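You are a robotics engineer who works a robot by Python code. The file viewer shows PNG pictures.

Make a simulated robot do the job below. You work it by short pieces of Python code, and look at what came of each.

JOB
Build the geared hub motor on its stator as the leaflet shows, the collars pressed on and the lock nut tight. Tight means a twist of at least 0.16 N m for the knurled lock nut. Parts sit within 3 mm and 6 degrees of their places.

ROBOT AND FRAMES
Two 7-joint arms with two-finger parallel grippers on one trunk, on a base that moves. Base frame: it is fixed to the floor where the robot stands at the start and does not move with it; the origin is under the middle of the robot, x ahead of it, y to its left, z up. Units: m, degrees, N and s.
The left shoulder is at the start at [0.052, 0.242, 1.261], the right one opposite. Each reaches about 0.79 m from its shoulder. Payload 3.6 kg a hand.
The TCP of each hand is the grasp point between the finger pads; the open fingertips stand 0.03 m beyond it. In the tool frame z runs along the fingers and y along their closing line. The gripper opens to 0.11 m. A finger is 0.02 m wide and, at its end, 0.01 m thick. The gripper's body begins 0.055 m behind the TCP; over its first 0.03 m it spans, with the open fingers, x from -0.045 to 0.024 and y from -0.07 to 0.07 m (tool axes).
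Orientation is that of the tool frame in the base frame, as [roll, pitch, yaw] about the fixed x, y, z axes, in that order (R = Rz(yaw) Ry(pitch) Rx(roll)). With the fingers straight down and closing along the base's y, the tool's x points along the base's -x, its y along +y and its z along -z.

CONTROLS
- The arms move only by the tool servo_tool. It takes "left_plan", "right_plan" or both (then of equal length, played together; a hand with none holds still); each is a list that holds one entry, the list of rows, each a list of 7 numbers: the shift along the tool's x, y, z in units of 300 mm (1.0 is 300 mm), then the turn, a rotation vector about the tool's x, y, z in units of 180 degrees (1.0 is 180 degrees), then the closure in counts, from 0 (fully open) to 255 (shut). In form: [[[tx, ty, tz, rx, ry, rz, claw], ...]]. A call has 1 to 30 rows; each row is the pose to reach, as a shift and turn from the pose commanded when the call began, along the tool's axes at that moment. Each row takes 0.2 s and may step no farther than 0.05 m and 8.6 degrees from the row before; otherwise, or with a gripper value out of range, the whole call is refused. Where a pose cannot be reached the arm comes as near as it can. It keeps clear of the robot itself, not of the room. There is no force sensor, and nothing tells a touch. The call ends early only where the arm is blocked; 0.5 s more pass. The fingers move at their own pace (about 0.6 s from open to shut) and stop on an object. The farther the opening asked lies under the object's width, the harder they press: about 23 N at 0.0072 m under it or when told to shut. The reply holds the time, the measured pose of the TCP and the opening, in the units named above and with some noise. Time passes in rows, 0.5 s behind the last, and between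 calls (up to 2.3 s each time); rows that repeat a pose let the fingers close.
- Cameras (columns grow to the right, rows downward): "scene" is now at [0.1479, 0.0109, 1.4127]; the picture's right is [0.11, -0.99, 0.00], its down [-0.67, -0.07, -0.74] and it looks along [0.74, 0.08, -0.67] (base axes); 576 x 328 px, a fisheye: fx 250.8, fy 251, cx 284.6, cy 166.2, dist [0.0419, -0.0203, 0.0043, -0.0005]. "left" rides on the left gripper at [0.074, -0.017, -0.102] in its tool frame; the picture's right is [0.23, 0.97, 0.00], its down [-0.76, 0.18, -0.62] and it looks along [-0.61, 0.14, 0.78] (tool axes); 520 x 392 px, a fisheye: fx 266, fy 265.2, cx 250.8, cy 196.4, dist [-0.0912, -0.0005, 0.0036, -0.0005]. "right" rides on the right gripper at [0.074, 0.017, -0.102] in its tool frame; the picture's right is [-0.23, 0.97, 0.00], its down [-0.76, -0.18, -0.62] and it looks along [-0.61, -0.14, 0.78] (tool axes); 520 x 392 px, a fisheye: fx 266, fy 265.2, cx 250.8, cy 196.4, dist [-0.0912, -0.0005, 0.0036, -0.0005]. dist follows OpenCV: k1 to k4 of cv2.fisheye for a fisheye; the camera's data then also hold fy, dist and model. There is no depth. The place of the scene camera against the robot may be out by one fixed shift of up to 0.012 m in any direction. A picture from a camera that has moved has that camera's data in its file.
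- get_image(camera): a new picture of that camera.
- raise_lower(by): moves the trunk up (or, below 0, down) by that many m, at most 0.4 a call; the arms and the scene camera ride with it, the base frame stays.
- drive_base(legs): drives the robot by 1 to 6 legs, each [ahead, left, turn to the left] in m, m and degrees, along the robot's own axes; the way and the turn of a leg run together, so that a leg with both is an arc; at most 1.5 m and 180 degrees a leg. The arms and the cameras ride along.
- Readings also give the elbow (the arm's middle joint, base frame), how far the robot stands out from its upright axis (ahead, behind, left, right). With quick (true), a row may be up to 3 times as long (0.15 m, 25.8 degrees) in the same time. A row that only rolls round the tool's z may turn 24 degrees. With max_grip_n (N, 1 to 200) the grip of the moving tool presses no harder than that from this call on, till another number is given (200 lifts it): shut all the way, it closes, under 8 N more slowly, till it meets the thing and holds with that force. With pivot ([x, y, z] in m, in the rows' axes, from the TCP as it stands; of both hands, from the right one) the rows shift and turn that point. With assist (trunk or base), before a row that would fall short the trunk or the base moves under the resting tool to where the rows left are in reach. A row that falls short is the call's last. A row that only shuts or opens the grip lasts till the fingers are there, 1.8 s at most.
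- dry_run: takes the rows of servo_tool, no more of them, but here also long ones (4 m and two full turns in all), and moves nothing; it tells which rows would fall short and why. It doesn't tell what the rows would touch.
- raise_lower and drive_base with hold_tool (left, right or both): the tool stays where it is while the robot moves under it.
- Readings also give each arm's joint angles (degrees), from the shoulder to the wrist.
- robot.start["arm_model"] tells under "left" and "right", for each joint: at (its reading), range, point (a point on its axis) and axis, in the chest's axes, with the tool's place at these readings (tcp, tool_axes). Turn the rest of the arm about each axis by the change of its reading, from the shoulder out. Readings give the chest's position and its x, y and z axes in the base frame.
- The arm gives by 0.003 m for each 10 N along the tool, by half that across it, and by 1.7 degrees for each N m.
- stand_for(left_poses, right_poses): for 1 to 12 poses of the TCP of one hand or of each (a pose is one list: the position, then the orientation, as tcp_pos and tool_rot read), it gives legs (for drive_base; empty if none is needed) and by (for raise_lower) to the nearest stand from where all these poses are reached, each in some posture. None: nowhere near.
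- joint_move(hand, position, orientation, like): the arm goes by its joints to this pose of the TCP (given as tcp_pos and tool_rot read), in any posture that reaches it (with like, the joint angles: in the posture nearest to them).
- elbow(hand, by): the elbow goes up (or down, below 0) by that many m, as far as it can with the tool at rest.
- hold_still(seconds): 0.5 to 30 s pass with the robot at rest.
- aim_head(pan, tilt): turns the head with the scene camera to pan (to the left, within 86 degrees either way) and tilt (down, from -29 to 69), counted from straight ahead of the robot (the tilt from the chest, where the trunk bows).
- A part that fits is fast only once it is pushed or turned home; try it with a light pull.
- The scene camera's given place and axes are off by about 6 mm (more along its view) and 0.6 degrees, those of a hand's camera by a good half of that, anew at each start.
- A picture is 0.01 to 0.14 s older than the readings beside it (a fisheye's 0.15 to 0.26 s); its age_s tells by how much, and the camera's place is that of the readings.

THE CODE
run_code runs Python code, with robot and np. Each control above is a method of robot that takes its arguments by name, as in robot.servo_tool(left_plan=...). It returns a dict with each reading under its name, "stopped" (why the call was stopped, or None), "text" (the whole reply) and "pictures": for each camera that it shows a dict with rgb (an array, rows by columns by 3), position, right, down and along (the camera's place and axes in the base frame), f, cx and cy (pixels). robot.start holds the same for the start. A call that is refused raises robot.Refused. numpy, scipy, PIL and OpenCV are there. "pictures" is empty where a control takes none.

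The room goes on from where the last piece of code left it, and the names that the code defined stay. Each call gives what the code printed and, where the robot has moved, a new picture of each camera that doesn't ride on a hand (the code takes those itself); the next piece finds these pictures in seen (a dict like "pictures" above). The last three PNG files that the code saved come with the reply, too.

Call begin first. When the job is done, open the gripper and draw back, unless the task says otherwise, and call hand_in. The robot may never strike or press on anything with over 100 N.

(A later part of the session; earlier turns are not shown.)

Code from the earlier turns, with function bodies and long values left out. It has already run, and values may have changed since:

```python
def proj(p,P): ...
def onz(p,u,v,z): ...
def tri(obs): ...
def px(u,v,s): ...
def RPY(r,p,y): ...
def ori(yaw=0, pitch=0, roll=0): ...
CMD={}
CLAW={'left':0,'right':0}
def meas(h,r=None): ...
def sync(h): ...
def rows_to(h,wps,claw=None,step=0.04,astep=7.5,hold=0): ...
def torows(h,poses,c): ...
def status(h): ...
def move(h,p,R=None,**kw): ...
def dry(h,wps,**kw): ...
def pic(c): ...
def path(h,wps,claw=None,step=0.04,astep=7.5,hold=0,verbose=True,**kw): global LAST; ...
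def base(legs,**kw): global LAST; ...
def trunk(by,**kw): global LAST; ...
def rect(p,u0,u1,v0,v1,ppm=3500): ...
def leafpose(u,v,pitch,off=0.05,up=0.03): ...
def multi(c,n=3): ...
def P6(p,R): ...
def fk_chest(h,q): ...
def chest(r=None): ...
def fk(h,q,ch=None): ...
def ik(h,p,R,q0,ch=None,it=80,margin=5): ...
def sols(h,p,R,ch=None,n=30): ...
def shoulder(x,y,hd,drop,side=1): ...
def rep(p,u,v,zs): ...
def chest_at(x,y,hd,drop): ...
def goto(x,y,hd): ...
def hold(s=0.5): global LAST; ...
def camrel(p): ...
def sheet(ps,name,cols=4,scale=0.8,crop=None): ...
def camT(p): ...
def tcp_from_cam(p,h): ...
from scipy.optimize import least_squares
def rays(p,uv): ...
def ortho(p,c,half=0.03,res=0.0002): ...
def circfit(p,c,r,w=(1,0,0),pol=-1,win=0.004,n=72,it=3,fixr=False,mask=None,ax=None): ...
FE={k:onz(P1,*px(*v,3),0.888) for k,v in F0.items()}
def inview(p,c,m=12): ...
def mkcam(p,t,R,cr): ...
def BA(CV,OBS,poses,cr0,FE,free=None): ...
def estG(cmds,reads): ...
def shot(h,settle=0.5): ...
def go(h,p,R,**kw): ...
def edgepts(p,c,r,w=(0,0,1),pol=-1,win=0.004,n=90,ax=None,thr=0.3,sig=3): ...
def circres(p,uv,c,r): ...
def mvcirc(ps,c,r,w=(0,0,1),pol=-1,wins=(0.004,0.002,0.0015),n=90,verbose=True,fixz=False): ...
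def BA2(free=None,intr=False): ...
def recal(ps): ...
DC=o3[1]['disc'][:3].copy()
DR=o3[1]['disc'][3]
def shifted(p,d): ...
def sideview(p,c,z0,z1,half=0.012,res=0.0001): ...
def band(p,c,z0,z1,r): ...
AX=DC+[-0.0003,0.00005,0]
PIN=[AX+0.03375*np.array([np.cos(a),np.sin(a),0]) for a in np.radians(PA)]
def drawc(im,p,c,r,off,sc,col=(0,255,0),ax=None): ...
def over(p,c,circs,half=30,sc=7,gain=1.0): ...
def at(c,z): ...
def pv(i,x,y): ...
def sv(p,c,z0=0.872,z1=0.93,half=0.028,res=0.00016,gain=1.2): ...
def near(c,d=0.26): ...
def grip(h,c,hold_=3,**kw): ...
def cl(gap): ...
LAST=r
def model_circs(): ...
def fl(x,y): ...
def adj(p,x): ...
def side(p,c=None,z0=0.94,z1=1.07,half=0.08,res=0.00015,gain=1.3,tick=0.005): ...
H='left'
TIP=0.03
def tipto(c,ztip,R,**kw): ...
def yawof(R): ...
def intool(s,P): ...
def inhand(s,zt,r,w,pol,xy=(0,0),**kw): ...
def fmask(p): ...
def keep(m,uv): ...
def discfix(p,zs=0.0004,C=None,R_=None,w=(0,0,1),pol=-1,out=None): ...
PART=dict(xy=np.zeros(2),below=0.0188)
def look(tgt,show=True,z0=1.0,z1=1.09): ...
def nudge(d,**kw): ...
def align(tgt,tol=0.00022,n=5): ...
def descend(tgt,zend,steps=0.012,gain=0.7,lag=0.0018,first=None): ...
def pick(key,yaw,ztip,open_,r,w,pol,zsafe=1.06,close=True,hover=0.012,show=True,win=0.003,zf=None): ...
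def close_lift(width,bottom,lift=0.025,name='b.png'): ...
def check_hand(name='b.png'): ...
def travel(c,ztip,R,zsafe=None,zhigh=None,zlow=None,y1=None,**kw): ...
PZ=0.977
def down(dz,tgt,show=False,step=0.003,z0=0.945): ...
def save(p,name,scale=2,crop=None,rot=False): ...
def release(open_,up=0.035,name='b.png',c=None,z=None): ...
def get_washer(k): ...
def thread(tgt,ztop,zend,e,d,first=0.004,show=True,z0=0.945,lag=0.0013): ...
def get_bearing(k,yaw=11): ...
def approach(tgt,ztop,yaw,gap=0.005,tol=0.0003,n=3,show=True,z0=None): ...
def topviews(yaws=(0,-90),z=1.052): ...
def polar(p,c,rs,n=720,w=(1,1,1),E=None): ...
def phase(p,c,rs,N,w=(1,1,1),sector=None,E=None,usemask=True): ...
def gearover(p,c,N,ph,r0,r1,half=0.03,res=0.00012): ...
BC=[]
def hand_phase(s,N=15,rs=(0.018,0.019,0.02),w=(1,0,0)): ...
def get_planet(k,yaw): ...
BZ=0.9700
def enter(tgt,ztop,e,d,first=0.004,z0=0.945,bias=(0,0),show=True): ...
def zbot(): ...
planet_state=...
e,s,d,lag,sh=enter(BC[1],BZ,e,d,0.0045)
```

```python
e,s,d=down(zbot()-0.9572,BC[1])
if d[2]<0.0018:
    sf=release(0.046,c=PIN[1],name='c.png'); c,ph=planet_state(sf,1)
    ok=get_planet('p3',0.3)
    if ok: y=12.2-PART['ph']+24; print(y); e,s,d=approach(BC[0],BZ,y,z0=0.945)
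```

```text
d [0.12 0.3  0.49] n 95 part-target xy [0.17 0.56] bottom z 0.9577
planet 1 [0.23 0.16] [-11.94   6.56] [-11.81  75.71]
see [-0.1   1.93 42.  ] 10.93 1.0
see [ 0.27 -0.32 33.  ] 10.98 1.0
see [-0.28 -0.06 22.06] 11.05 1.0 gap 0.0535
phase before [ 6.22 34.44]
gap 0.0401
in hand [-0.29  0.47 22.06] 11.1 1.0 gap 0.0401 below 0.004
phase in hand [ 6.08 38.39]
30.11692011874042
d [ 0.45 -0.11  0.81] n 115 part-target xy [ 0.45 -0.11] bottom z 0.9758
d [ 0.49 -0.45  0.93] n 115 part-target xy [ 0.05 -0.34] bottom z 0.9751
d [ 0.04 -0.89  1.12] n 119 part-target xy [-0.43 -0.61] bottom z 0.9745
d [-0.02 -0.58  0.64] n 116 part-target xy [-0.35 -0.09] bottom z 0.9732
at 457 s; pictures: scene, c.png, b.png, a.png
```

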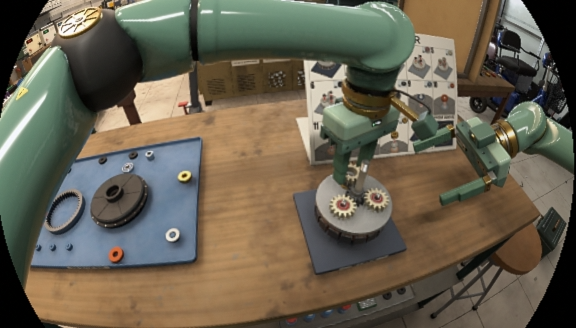

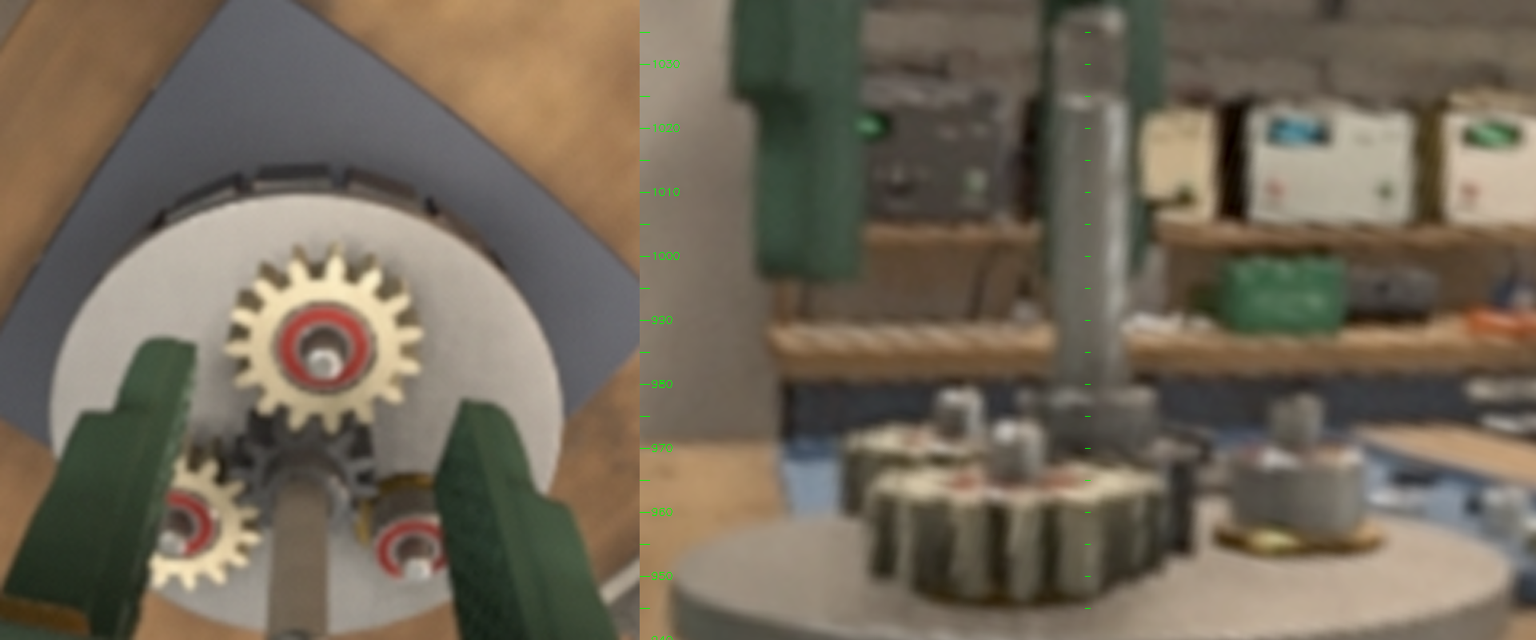

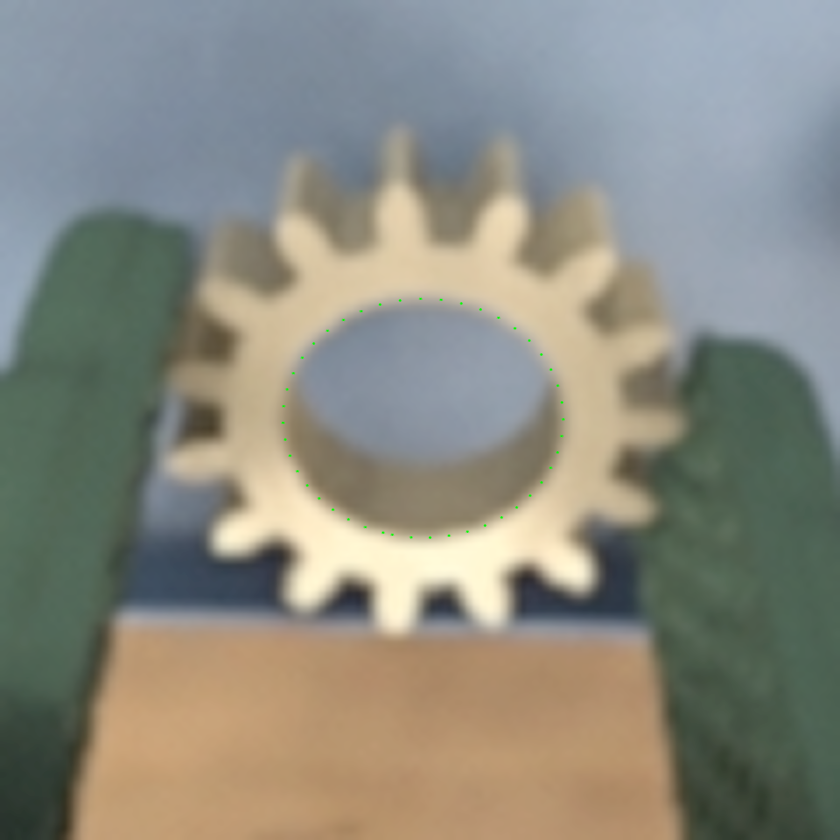

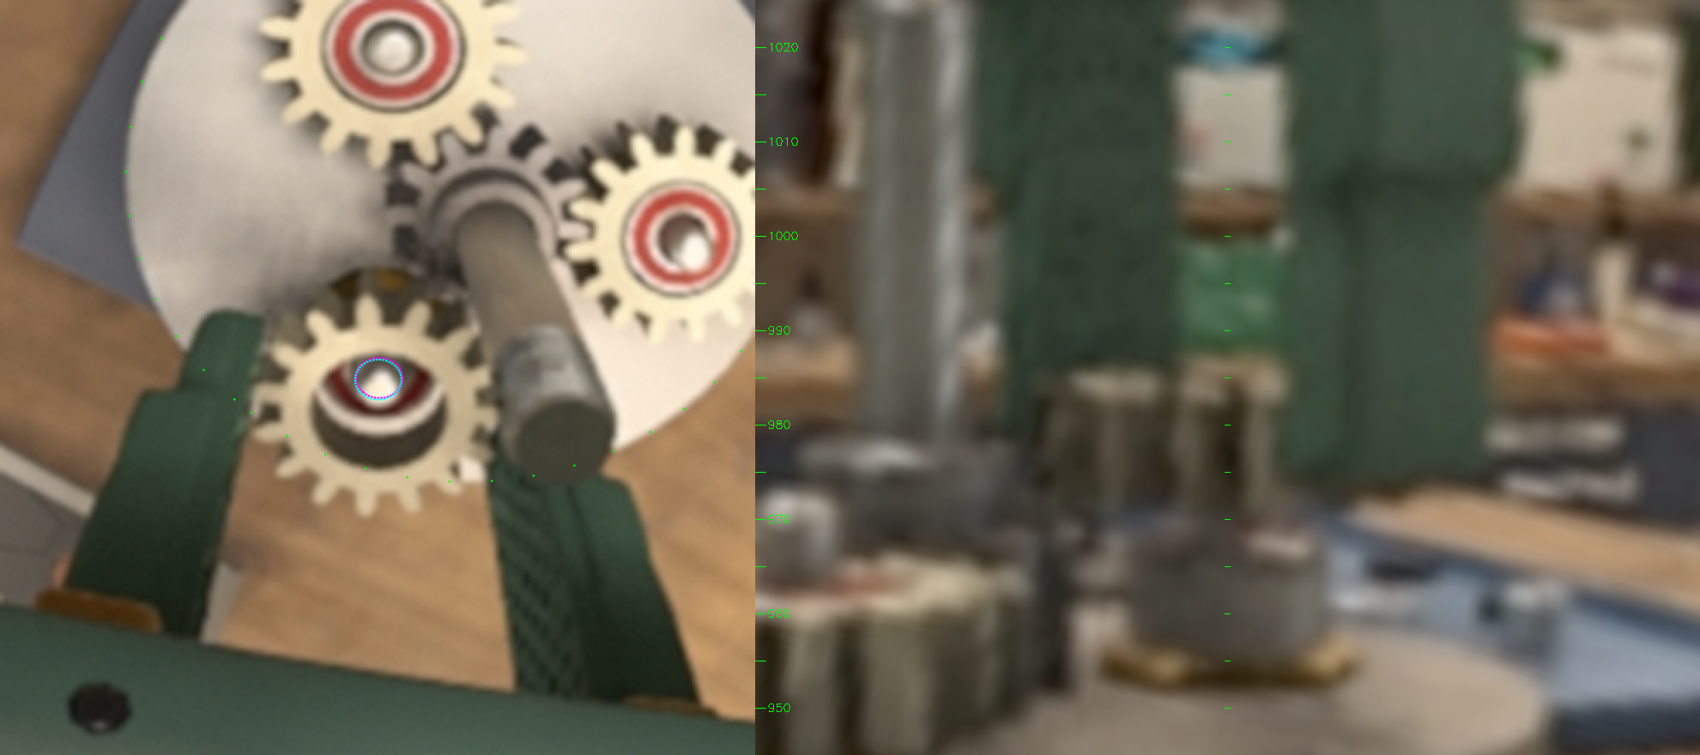

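```python
print(LAST['chest position'])
e,s,d,lag,sh=enter(BC[0],BZ,e,d,0.0045)
if lag<0.001 and sh<0.0006:
    e,s,d=down(zbot()-0.9570,BC[0])
    if d[2]<0.002: sf=release(0.046,c=PIN[0],name='c.png'); c,ph=planet_state(sf,0)
```

```text
[0.3143, -0.0407, 1.1329]
d [ 0.06 -1.14  0.89] n 121 part-target xy [-0.16 -0.63] bottom z 0.9711
d [ 0.22 -0.73  0.55] n 118 part-target xy [0.1  0.15] bottom z 0.9662
lag -0.35 in-hand shift [-0.05 -0.02] 0.93
d [ 0.29 -0.8   1.08] n 124 part-target xy [0.16 0.08] bottom z 0.9581
planet 0 [0.48 0.38] [-11.79   5.09] [-11.54  57.9 ]
at 464 s; pictures: scene, a.png, c.png
```

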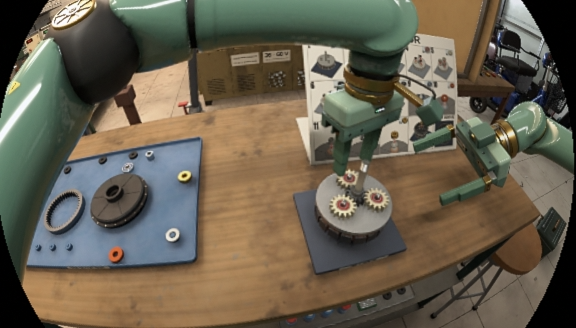

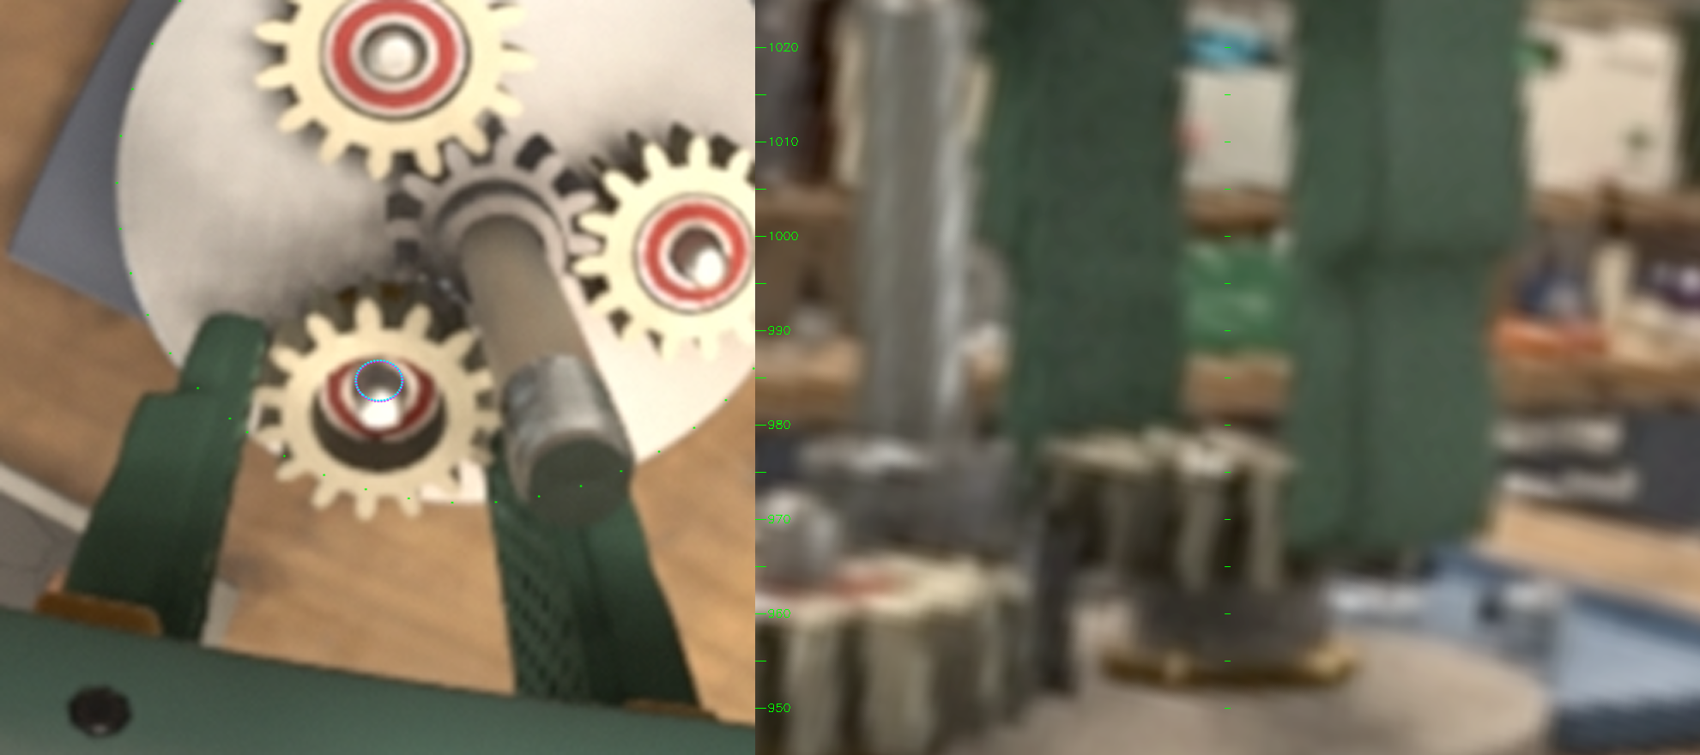

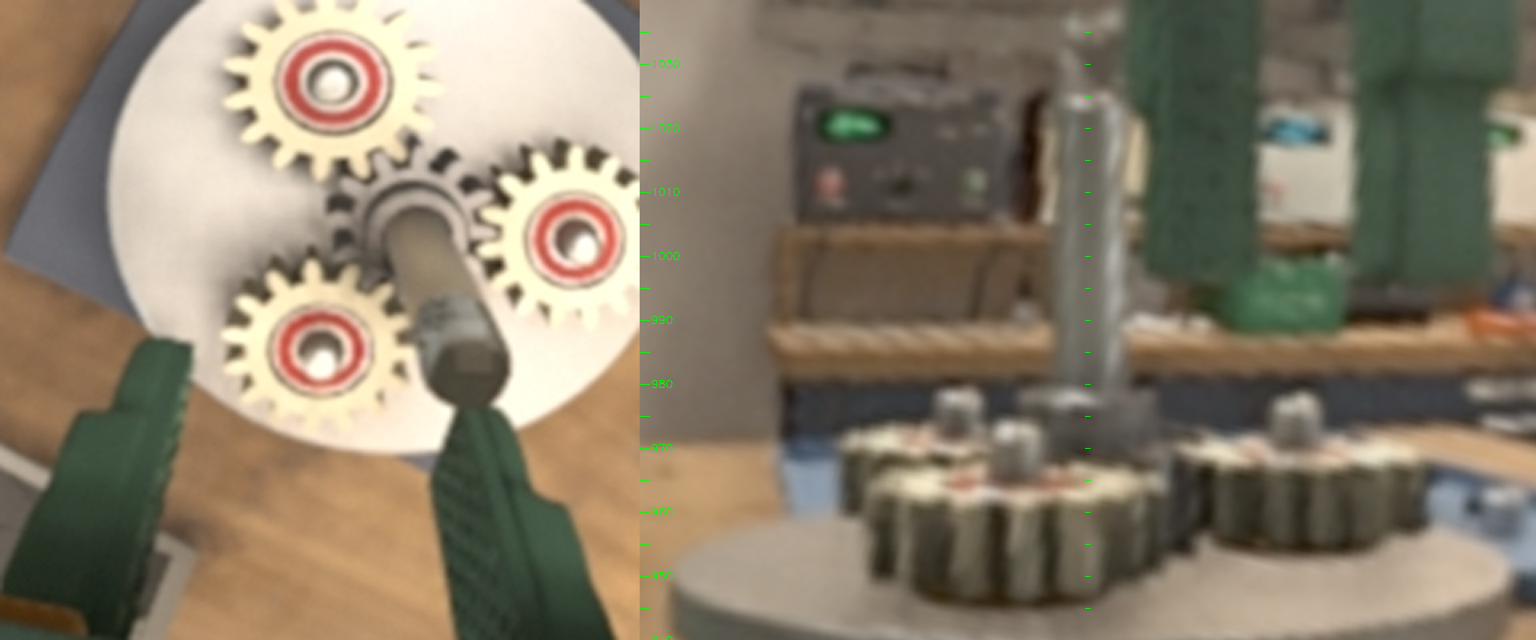

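```python
FE['c1']=np.array([0.8206,0.5839,0.891]); FE['c2']=np.array([0.8599,0.4588,0.891]); FE['c3']=np.array([0.8744,0.3584,0.891])
CLAW[H]=cl(0.05); c=FE['c3']; KV=[]
travel(c,0.925,ori(11),verbose=False); KV.append(shot(H))
for p,R in[(c+[-0.035,0,0.05],ori(11,35)),(c+[-0.0,0.0,0.07],ori(-40,0)),(c+[-0.02,0.03,0.06],ori(-70,25)),(c+[0,0,0.07],ori(40,0))]:
    if go(H,p,R,verbose=False): KV.append(shot(H))
c,r,_=mvcirc(KV,c,0.004,(1,0,0),1,wins=(0.003,0.002,0.0015),n=36)
sheet([over(p,c,[(c,r),(c,0.013),(at(c,0.884),0.013)],32,7,1.6) for p in KV],'a.png',3,1)
```

```text
c [0.8742 0.359  0.8923] r 0.00414 med px 0.47 views 5
at 480 s; pictures: scene, a.png
```

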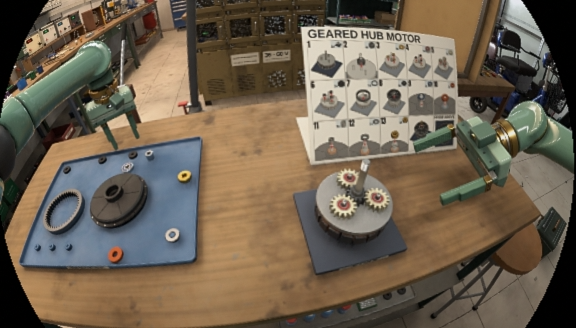

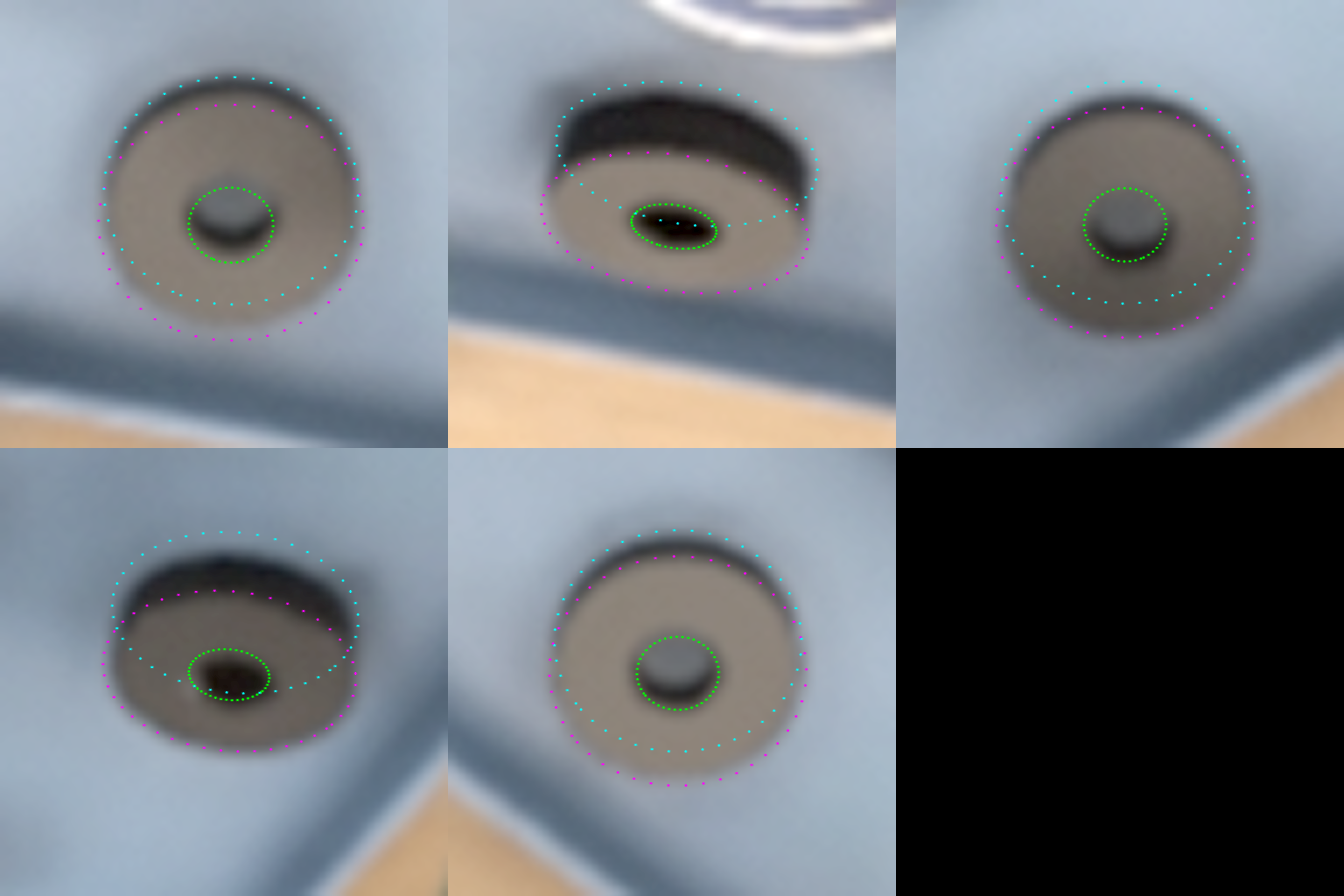

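```python
WC=(1,0,-0.8)
c,r,_=mvcirc(KV,at(c,0.8905),0.0125,WC,-1,wins=(0.002,0.0015),n=48); mvcirc(KV,at(c,0.8905),0.0042,WC,1,wins=(0.002,0.0015),n=48)
for k in('c1','c2'): FE[k][2]=0.8905
FE['c3']=at(c,0.8905)
def get_collar(k,yaw=11):
    s=pick(k,yaw,0.8856,0.036,0.0124,WC,-1,show=False)
    if s is None: return None
    s,f=close_lift(0.025,0.8845,name='b.png')
    f2=inhand(s,PART['zt'],0.0042,WC,1,xy=PART['xy'],win=0.0015); print('bore',(f2['t']*1000).round(2),f2['r'],f2['inl'])
    return f['inl']>0.5 and 0.022<s['gap']<0.026
ok=get_collar('c3')
```

```text
c [0.8742 0.3589 0.8919] r 0.0124 med px 0.39 views 5
c [0.8742 0.359  0.892 ] r 0.00419 med px 0.44 views 5
see [-0.37 -0.4  42.  ] 12.58 0.82
see [-0.09 -0.12 33.  ] 12.56 0.78
see [-0.27 -0.03 25.1 ] 12.58 0.82 gap 0.0363
gap 0.0243
in hand [-0.1   0.28 25.1 ] 12.45 0.51 gap 0.0243 below 0.0011
bore [-0.06  0.31 25.1 ] 0.004969679131595172 0.7777777777777778
at 489 s; pictures: scene, b.png
```

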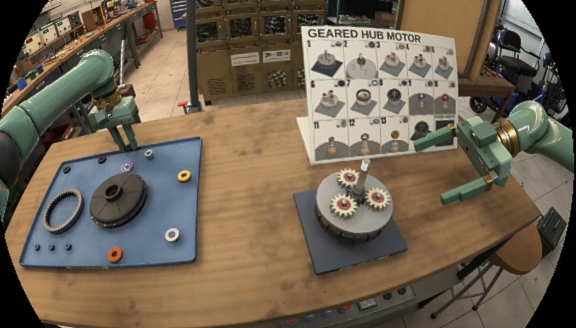

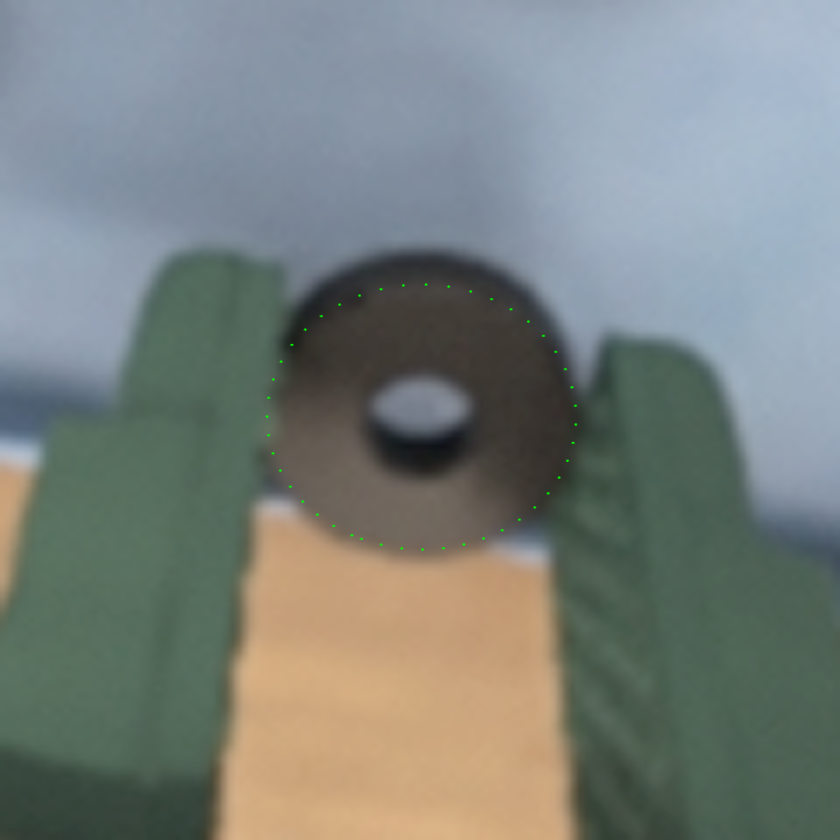

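```python
SHOWP=np.array([0.70,-0.205,0]); ims=[]
for y in(-90,0):
    if y==-90: travel(SHOWP,1.0,ori(y),verbose=False,y1=y)
    else: tipto(SHOWP,1.0,ori(y),verbose=False)
    s=shot(H); r=shot('right',0); ims.append(side(r,SHOWP,0.99,1.02,0.025,0.00006,1.8,0.002))
    f=inhand(s,PART['zt'],0.0124,WC,-1,win=0.002); print((f['t']*1000).round(2),f['inl'])
save(np.hstack(ims),'a.png',1)
```

```text
[ 1.77  1.43 25.1 ] 0.375
[-0.88  0.49 25.1 ] 0.4444444444444444
at 498 s; pictures: scene, a.png
```

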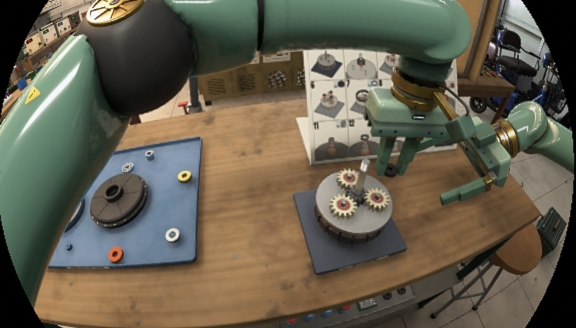

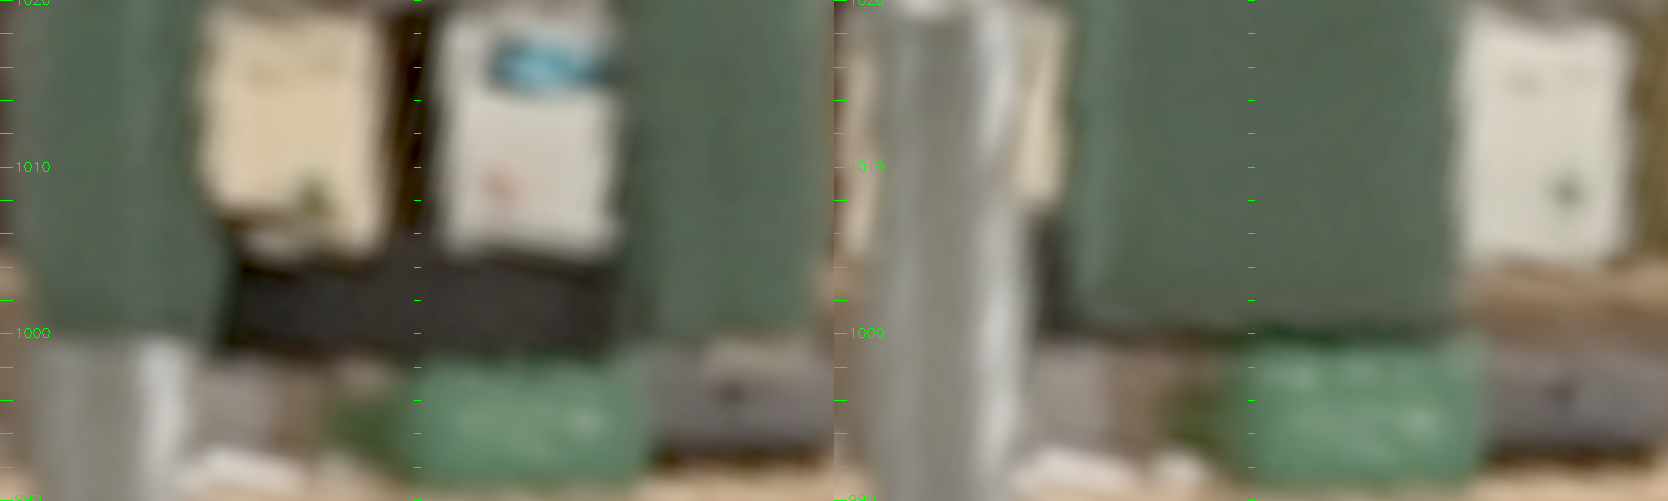

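```python
e,s,d=approach(PIN[1],PZ,-49,z0=0.945)
```

```text
d [-0.72  0.7  -0.54] n 115 part-target xy [-0.72  0.7 ] bottom z 0.9815
d [-0.83  0.2  -0.17] n 113 part-target xy [-0.11 -0.5 ] bottom z 0.981
d [-0.73 -0.06  0.53] n 114 part-target xy [ 0.05 -0.51] bottom z 0.9809
d [-0.46  0.17  0.  ] n 113 part-target xy [ 0.3  -0.11] bottom z 0.9796
at 505 s; pictures: scene, a.png
```

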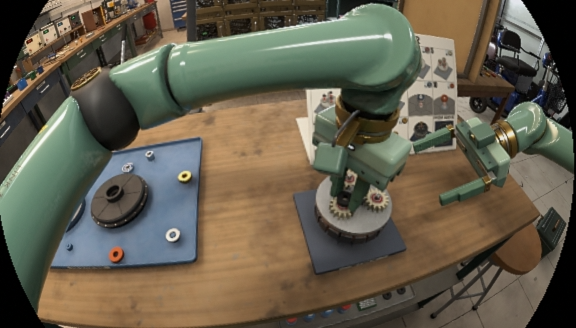

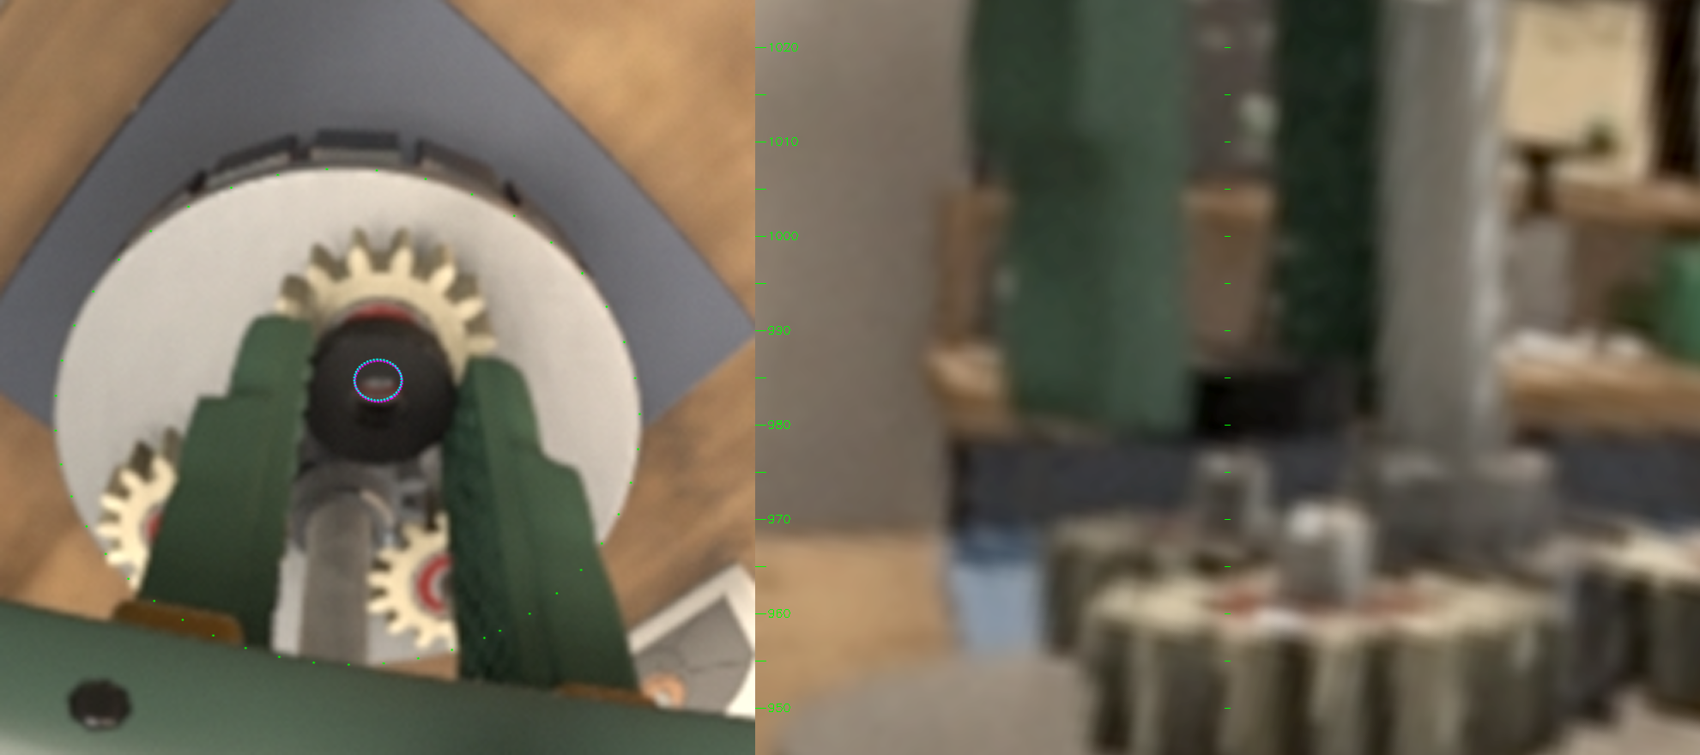

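```python
def discfix(p,zs=0.0004,C=None,R_=None,w=(0,0,1),pol=-1,out=None,d0=None):
    C=DC if C is None else C; R_=DR if R_ is None else R_
    m=fmask(p); best=None
    inits=[np.zeros(3)]
    rd=np.mean([p['tcp'][0],p['tcpcam'][0]],0)-p['cmd'][0]
    if np.linalg.norm(rd)>0.002: inits.append(rd); zs=0.002
    for d in inits:
        z0=d[2]
        for win in(0.003,0.0015):
            uv=keep(m,edgepts(shifted(p,d),C,R_,w,pol,win,180))
            if len(uv)<5: break
            f=least_squares(lambda x:np.r_[circres(shifted(p,x),uv,C,R_)/0.3,(x[2]-z0)/zs],d,loss='cauchy',x_scale=0.001); d=f.x
        else:
            n=int((np.abs(f.fun[:-1])<1.7).sum())
            if best is None or n>best[0]: best=(n,d,uv)
    if out is not None: out.update(n=best[0],uv=best[2])
    return best[1]
nudge([-e[0]*0.7,-e[1]*0.7,-0.002],step=0.001); e,s,d=look(PIN[1],False)
for i in range(3):
    nudge([-e[0]*0.5*(i==0),-e[1]*0.5*(i==0),-0.002],step=0.001); e,s,d=look(PIN[1],i==2,0.955,1.0); print('   cmd bottom',round(zbot(),4),'reading dz',round((s['tcp'][0][2]-s['cmd'][0][2])*1000,1))
```

```text
d [-0.39  0.58 -0.45] n 113 part-target xy [0.24 0.34] bottom z 0.9771
d [-0.78  0.36 -0.14] n 112 part-target xy [-0.27 -0.04] bottom z 0.9755
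   cmd bottom 0.9756 reading dz -0.3
d [-0.74  0.27 -0.  ] n 114 part-target xy [-0.23 -0.13] bottom z 0.9736
   cmd bottom 0.9736 reading dz -0.1
d [-0.74  0.51 -0.31] n 108 part-target xy [-0.22  0.1 ] bottom z 0.9713
   cmd bottom 0.9716 reading dz 0.1
at 510 s; pictures: scene, a.png
```

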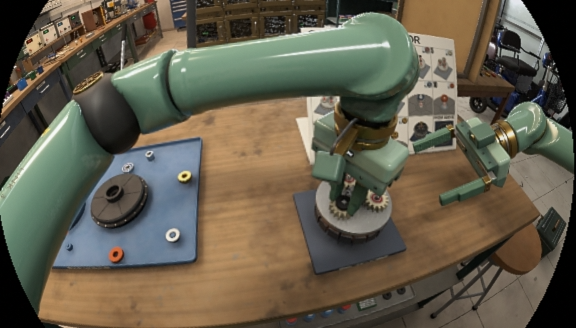

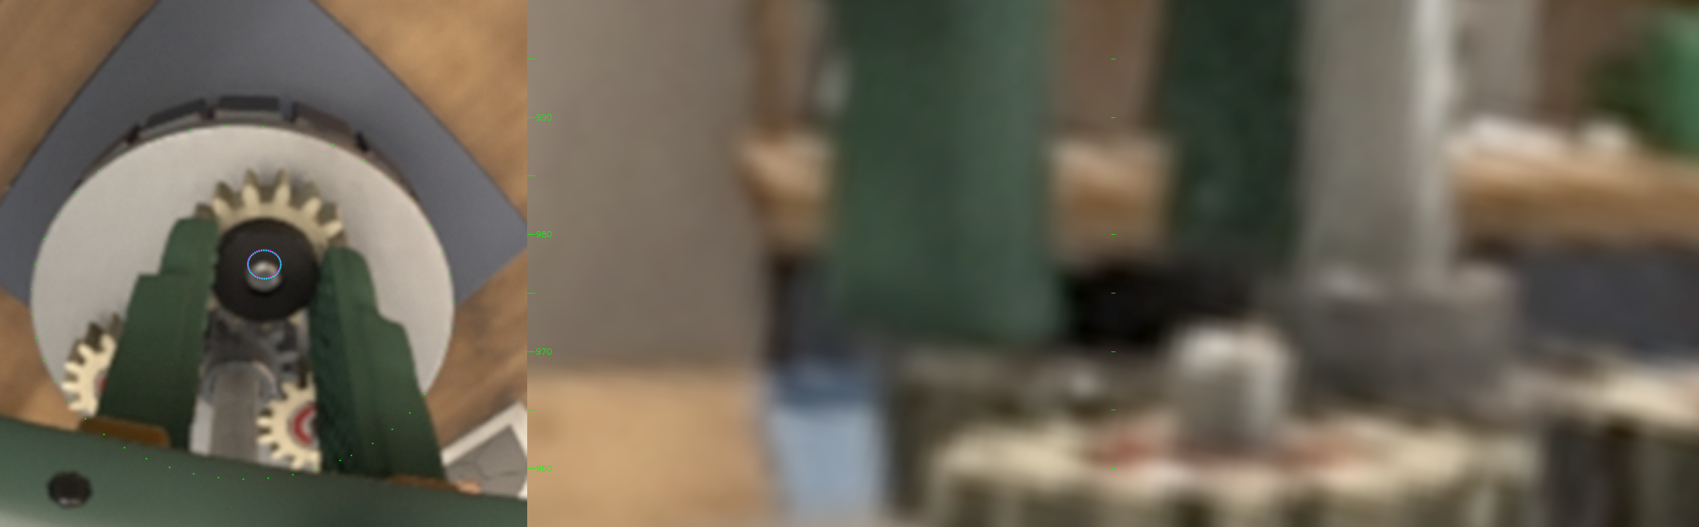

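```python
def press_step(tgt,dz,show=False):
    ok=nudge([0,0,-dz],step=0.001); e,s,d=look(tgt,show,0.95,1.01)
    print('   cmd bottom',round(zbot(),4),'reading dz',round((s['tcp'][0][2]-s['cmd'][0][2])*1000,1),round((s['tcpcam'][0][2]-s['cmd'][0][2])*1000,1),'gap',s['gap'],ok); return e,s,d
PS_=[]
for i in range(5):
    e,s,d=press_step(PIN[1],0.0015,i==4); PS_.append(s)
t,R=s['cmd']
sheet([over(p,p['cmd'][0]+p['cmd'][1].apply([0,0,0.025]),[],35,5,1.8) for p in PS_],'b.png',5,1)
```

```text
d [-0.32  0.29 -0.13] n 110 part-target xy [ 0.2  -0.12] bottom z 0.97
   cmd bottom 0.9701 reading dz -0.7 0.5 gap 0.0243 True
d [-0.29  0.27  1.39] n 110 part-target xy [ 0.23 -0.13] bottom z 0.97
   cmd bottom 0.9686 reading dz 0.7 1.9 gap 0.0243 True
d [-0.24  0.29  2.8 ] n 110 part-target xy [ 0.27 -0.11] bottom z 0.9699
   cmd bottom 0.9671 reading dz 2.2 3.4 gap 0.0243 True
d [-0.27  0.27  4.23] n 111 part-target xy [ 0.24 -0.14] bottom z 0.9698
   cmd bottom 0.9656 reading dz 3.5 4.7 gap 0.0243 True
d [-0.26  0.27  5.52] n 110 part-target xy [ 0.25 -0.13] bottom z 0.9696
   cmd bottom 0.9641 reading dz 4.9 4.2 gap 0.0243 True
at 515 s; pictures: scene, a.png, b.png
```

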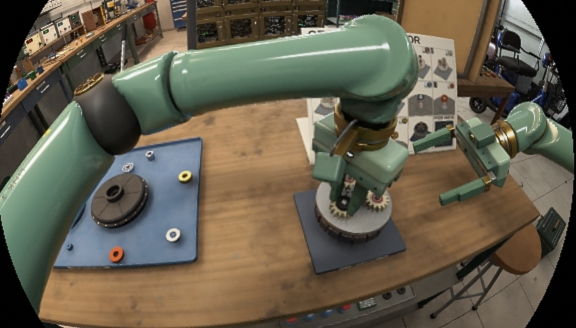

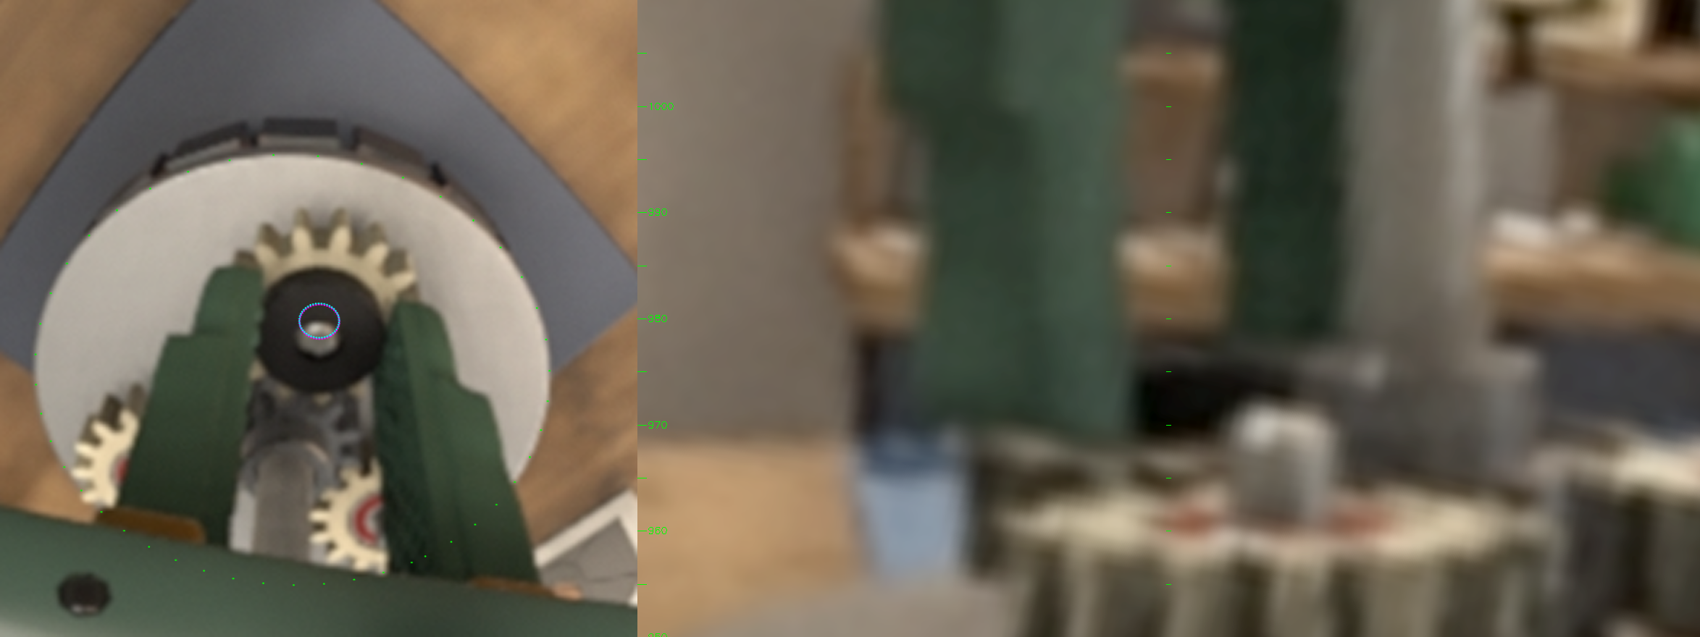

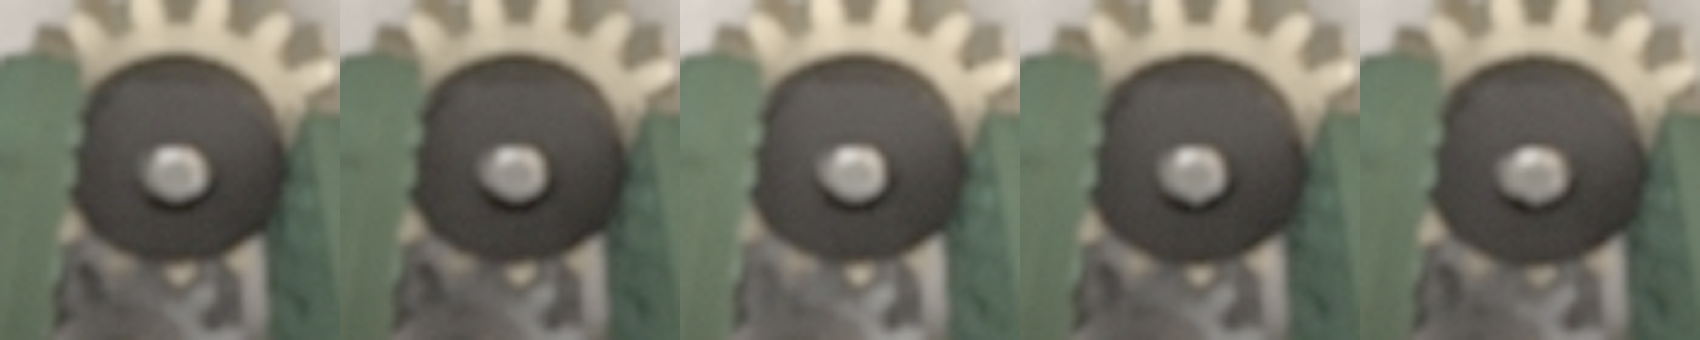

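```python
for dz in(0.0059,0.0015,0.001):
    e,s,d=press_step(PIN[1],-dz)
```

```text
d [-0.26  0.34 -0.55] n 109 part-target xy [ 0.25 -0.06] bottom z 0.9694
   cmd bottom 0.97 reading dz -1.1 -0.4 gap 0.0243 True
d [-0.26  0.35 -2.02] n 110 part-target xy [ 0.26 -0.05] bottom z 0.9695
   cmd bottom 0.9715 reading dz -2.6 -1.9 gap 0.0243 True
d [-0.21  0.38 -3.11] n 111 part-target xy [ 0.31 -0.02] bottom z 0.9694
   cmd bottom 0.9725 reading dz -3.6 -2.9 gap 0.0243 True
at 519 s; pictures: scene
```

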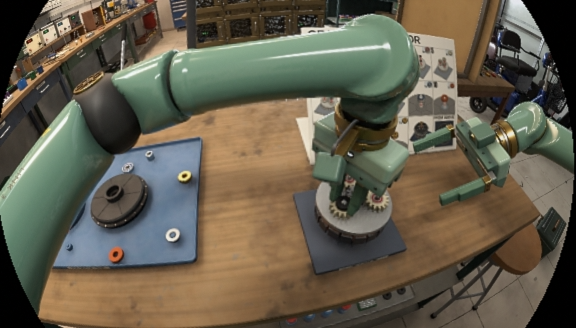

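```python
e,s,d=press_step(PIN[1],0.003)
sf=release(0.032,c=PIN[1],name='c.png')
ok=get_collar('c2')
if ok: e,s,d=approach(PIN[2],PZ,48,z0=0.945)
```

```text
d [-0.2   0.38 -0.06] n 111 part-target xy [ 0.31 -0.02] bottom z 0.9694
   cmd bottom 0.9695 reading dz -0.6 0.1 gap 0.0243 True
see [ 0.9  -0.03 42.  ] 12.86 0.75
see [-0.23  0.07 33.  ] 12.75 0.75
see [-0.25  0.08 25.1 ] 12.79 0.78 gap 0.0354
gap 0.0245
in hand [ 0.12  0.4  25.1 ] 12.36 0.47 gap 0.0245 below 0.0011
bore [-0.53  0.57 25.1 ] 0.0042674500016662694 0.9166666666666666
at 536 s; pictures: scene, c.png, b.png
```

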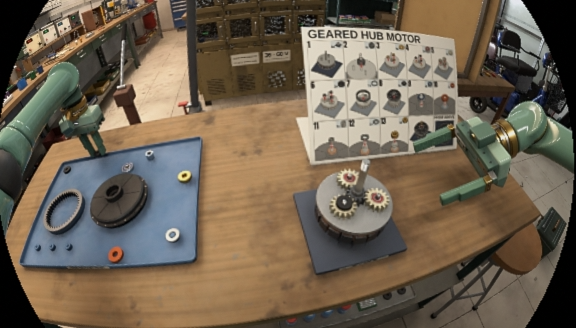

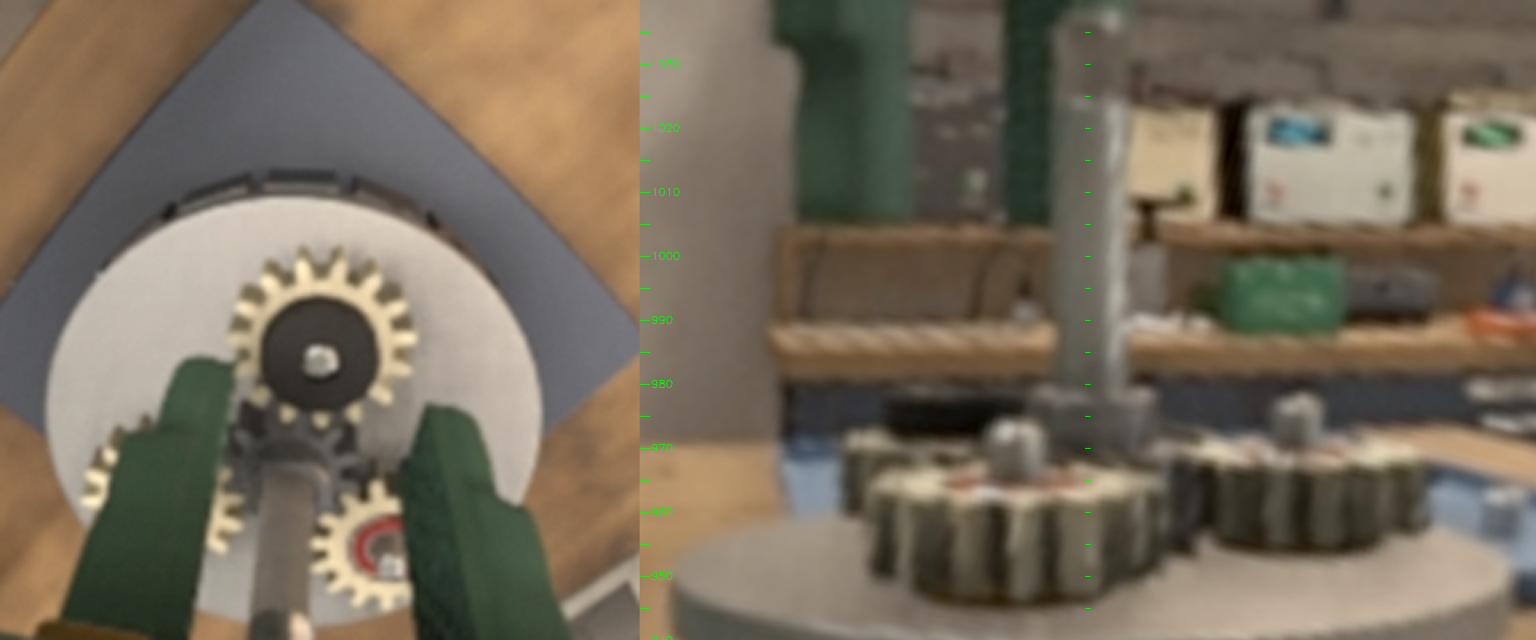

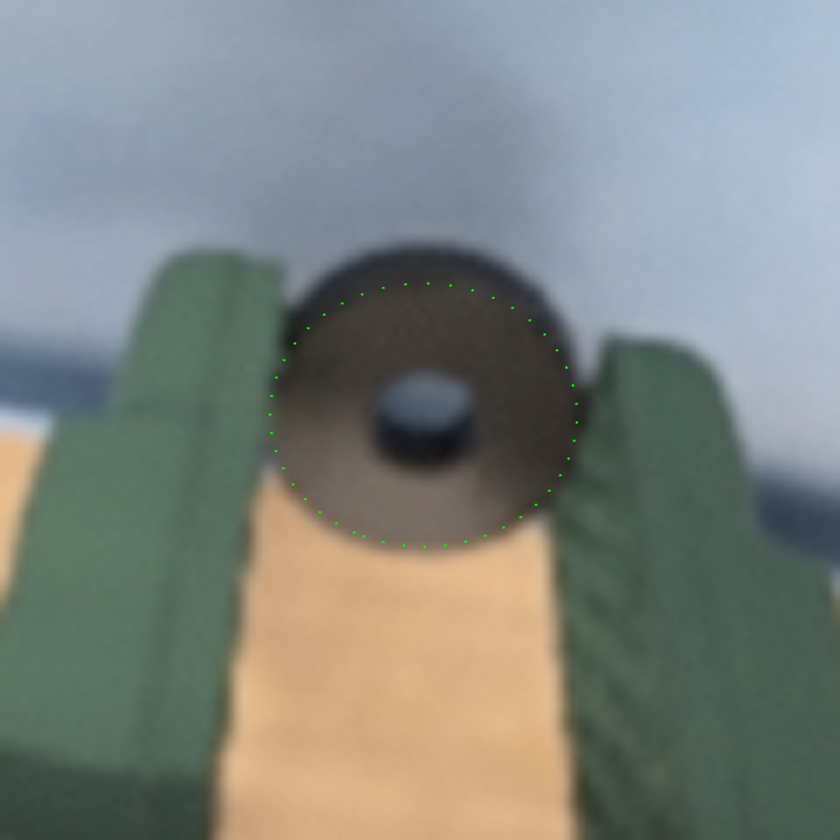

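```python
PART['xy']=np.array([0.0003,0.0003])
def collar_on(tgt,e,d):
    dz=zbot()+d[2]-0.9776
    nudge([-e[0]*0.7,-e[1]*0.7,-dz],step=0.001); e,s,d=look(tgt,False); d0=d[2]
    nudge([-e[0]*0.5,-e[1]*0.5,-0.002],step=0.001); e,s,d=look(tgt,False)
    e,s,d=press_step(tgt,0.0025)
    if d[2]-d0>0.0013: print('LAG early'); look(tgt,True,0.95,1.01); return False
    e,s,d=press_step(tgt,0.003); e,s,d=press_step(tgt,0.003); e,s,d=press_step(tgt,0.003,True)
    zs=zbot()+d[2]; print('seated bottom',round(zs,4),'force',round((d[2]-d0)/0.0003,1))
    press_step(tgt,-(d[2]-d0)); e,s,d=press_step(tgt,-0.0025); print('pull',round(-(d[2]-d0)/0.0003,1),'bottom',round(zbot()+d[2],4))
    fast=d[2]-d0<-0.0018; press_step(tgt,0.0028); return fast
e,s,d=approach(PIN[2],PZ,48,show=False)
print(collar_on(PIN[2],e,d))
```

```text
d [-0.26  0.04  0.46] n 113 part-target xy [-0.26  0.04] bottom z 0.9825
d [-0.22 -0.31 -0.53] n 110 part-target xy [ 0.03 -0.35] bottom z 0.9807
d [-0.55  0.26 -0.01] n 112 part-target xy [-0.31  0.4 ] bottom z 0.9804
d [-0.77 -0.08  0.03] n 112 part-target xy [-0.42 -0.08] bottom z 0.9796
d [-0.41 -0.37  0.21] n 109 part-target xy [ 0.12 -0.34] bottom z 0.9778
d [-0.55 -0.16 -0.34] n 110 part-target xy [-0.09  0.04] bottom z 0.9752
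d [-0.56 -0.1   0.44] n 111 part-target xy [-0.09  0.1 ] bottom z 0.9735
   cmd bottom 0.9731 reading dz 0.5 -0.4 gap 0.0245 True
d [-0.57 -0.17  0.12] n 111 part-target xy [-0.11  0.04] bottom z 0.9702
   cmd bottom 0.9701 reading dz 0.1 -1.3 gap 0.0245 True
d [-0.39 -0.11  1.81] n 112 part-target xy [0.07 0.1 ] bottom z 0.9689
   cmd bottom 0.9671 reading dz 1.1 1.6 gap 0.0245 True
d [-0.38 -0.16  4.85] n 111 part-target xy [0.08 0.04] bottom z 0.9689
   cmd bottom 0.9641 reading dz 4.1 4.6 gap 0.0245 True
seated bottom 0.9689 force 15.5
d [-0.09 -0.03  0.74] n 112 part-target xy [0.38 0.17] bottom z 0.9694
   cmd bottom 0.9687 reading dz -0.1 0.3 gap 0.0245 True
d [-0.11  0.03 -1.89] n 109 part-target xy [0.36 0.23] bottom z 0.9693
   cmd bottom 0.9712 reading dz -2.6 -2.1 gap 0.0245 True
pull 7.0 bottom 0.9693
d [-0.12  0.    0.91] n 111 part-target xy [0.34 0.21] bottom z 0.9693
   cmd bottom 0.9684 reading dz 0.2 0.7 gap 0.0245 True
True
at 557 s; pictures: scene, a.png
```

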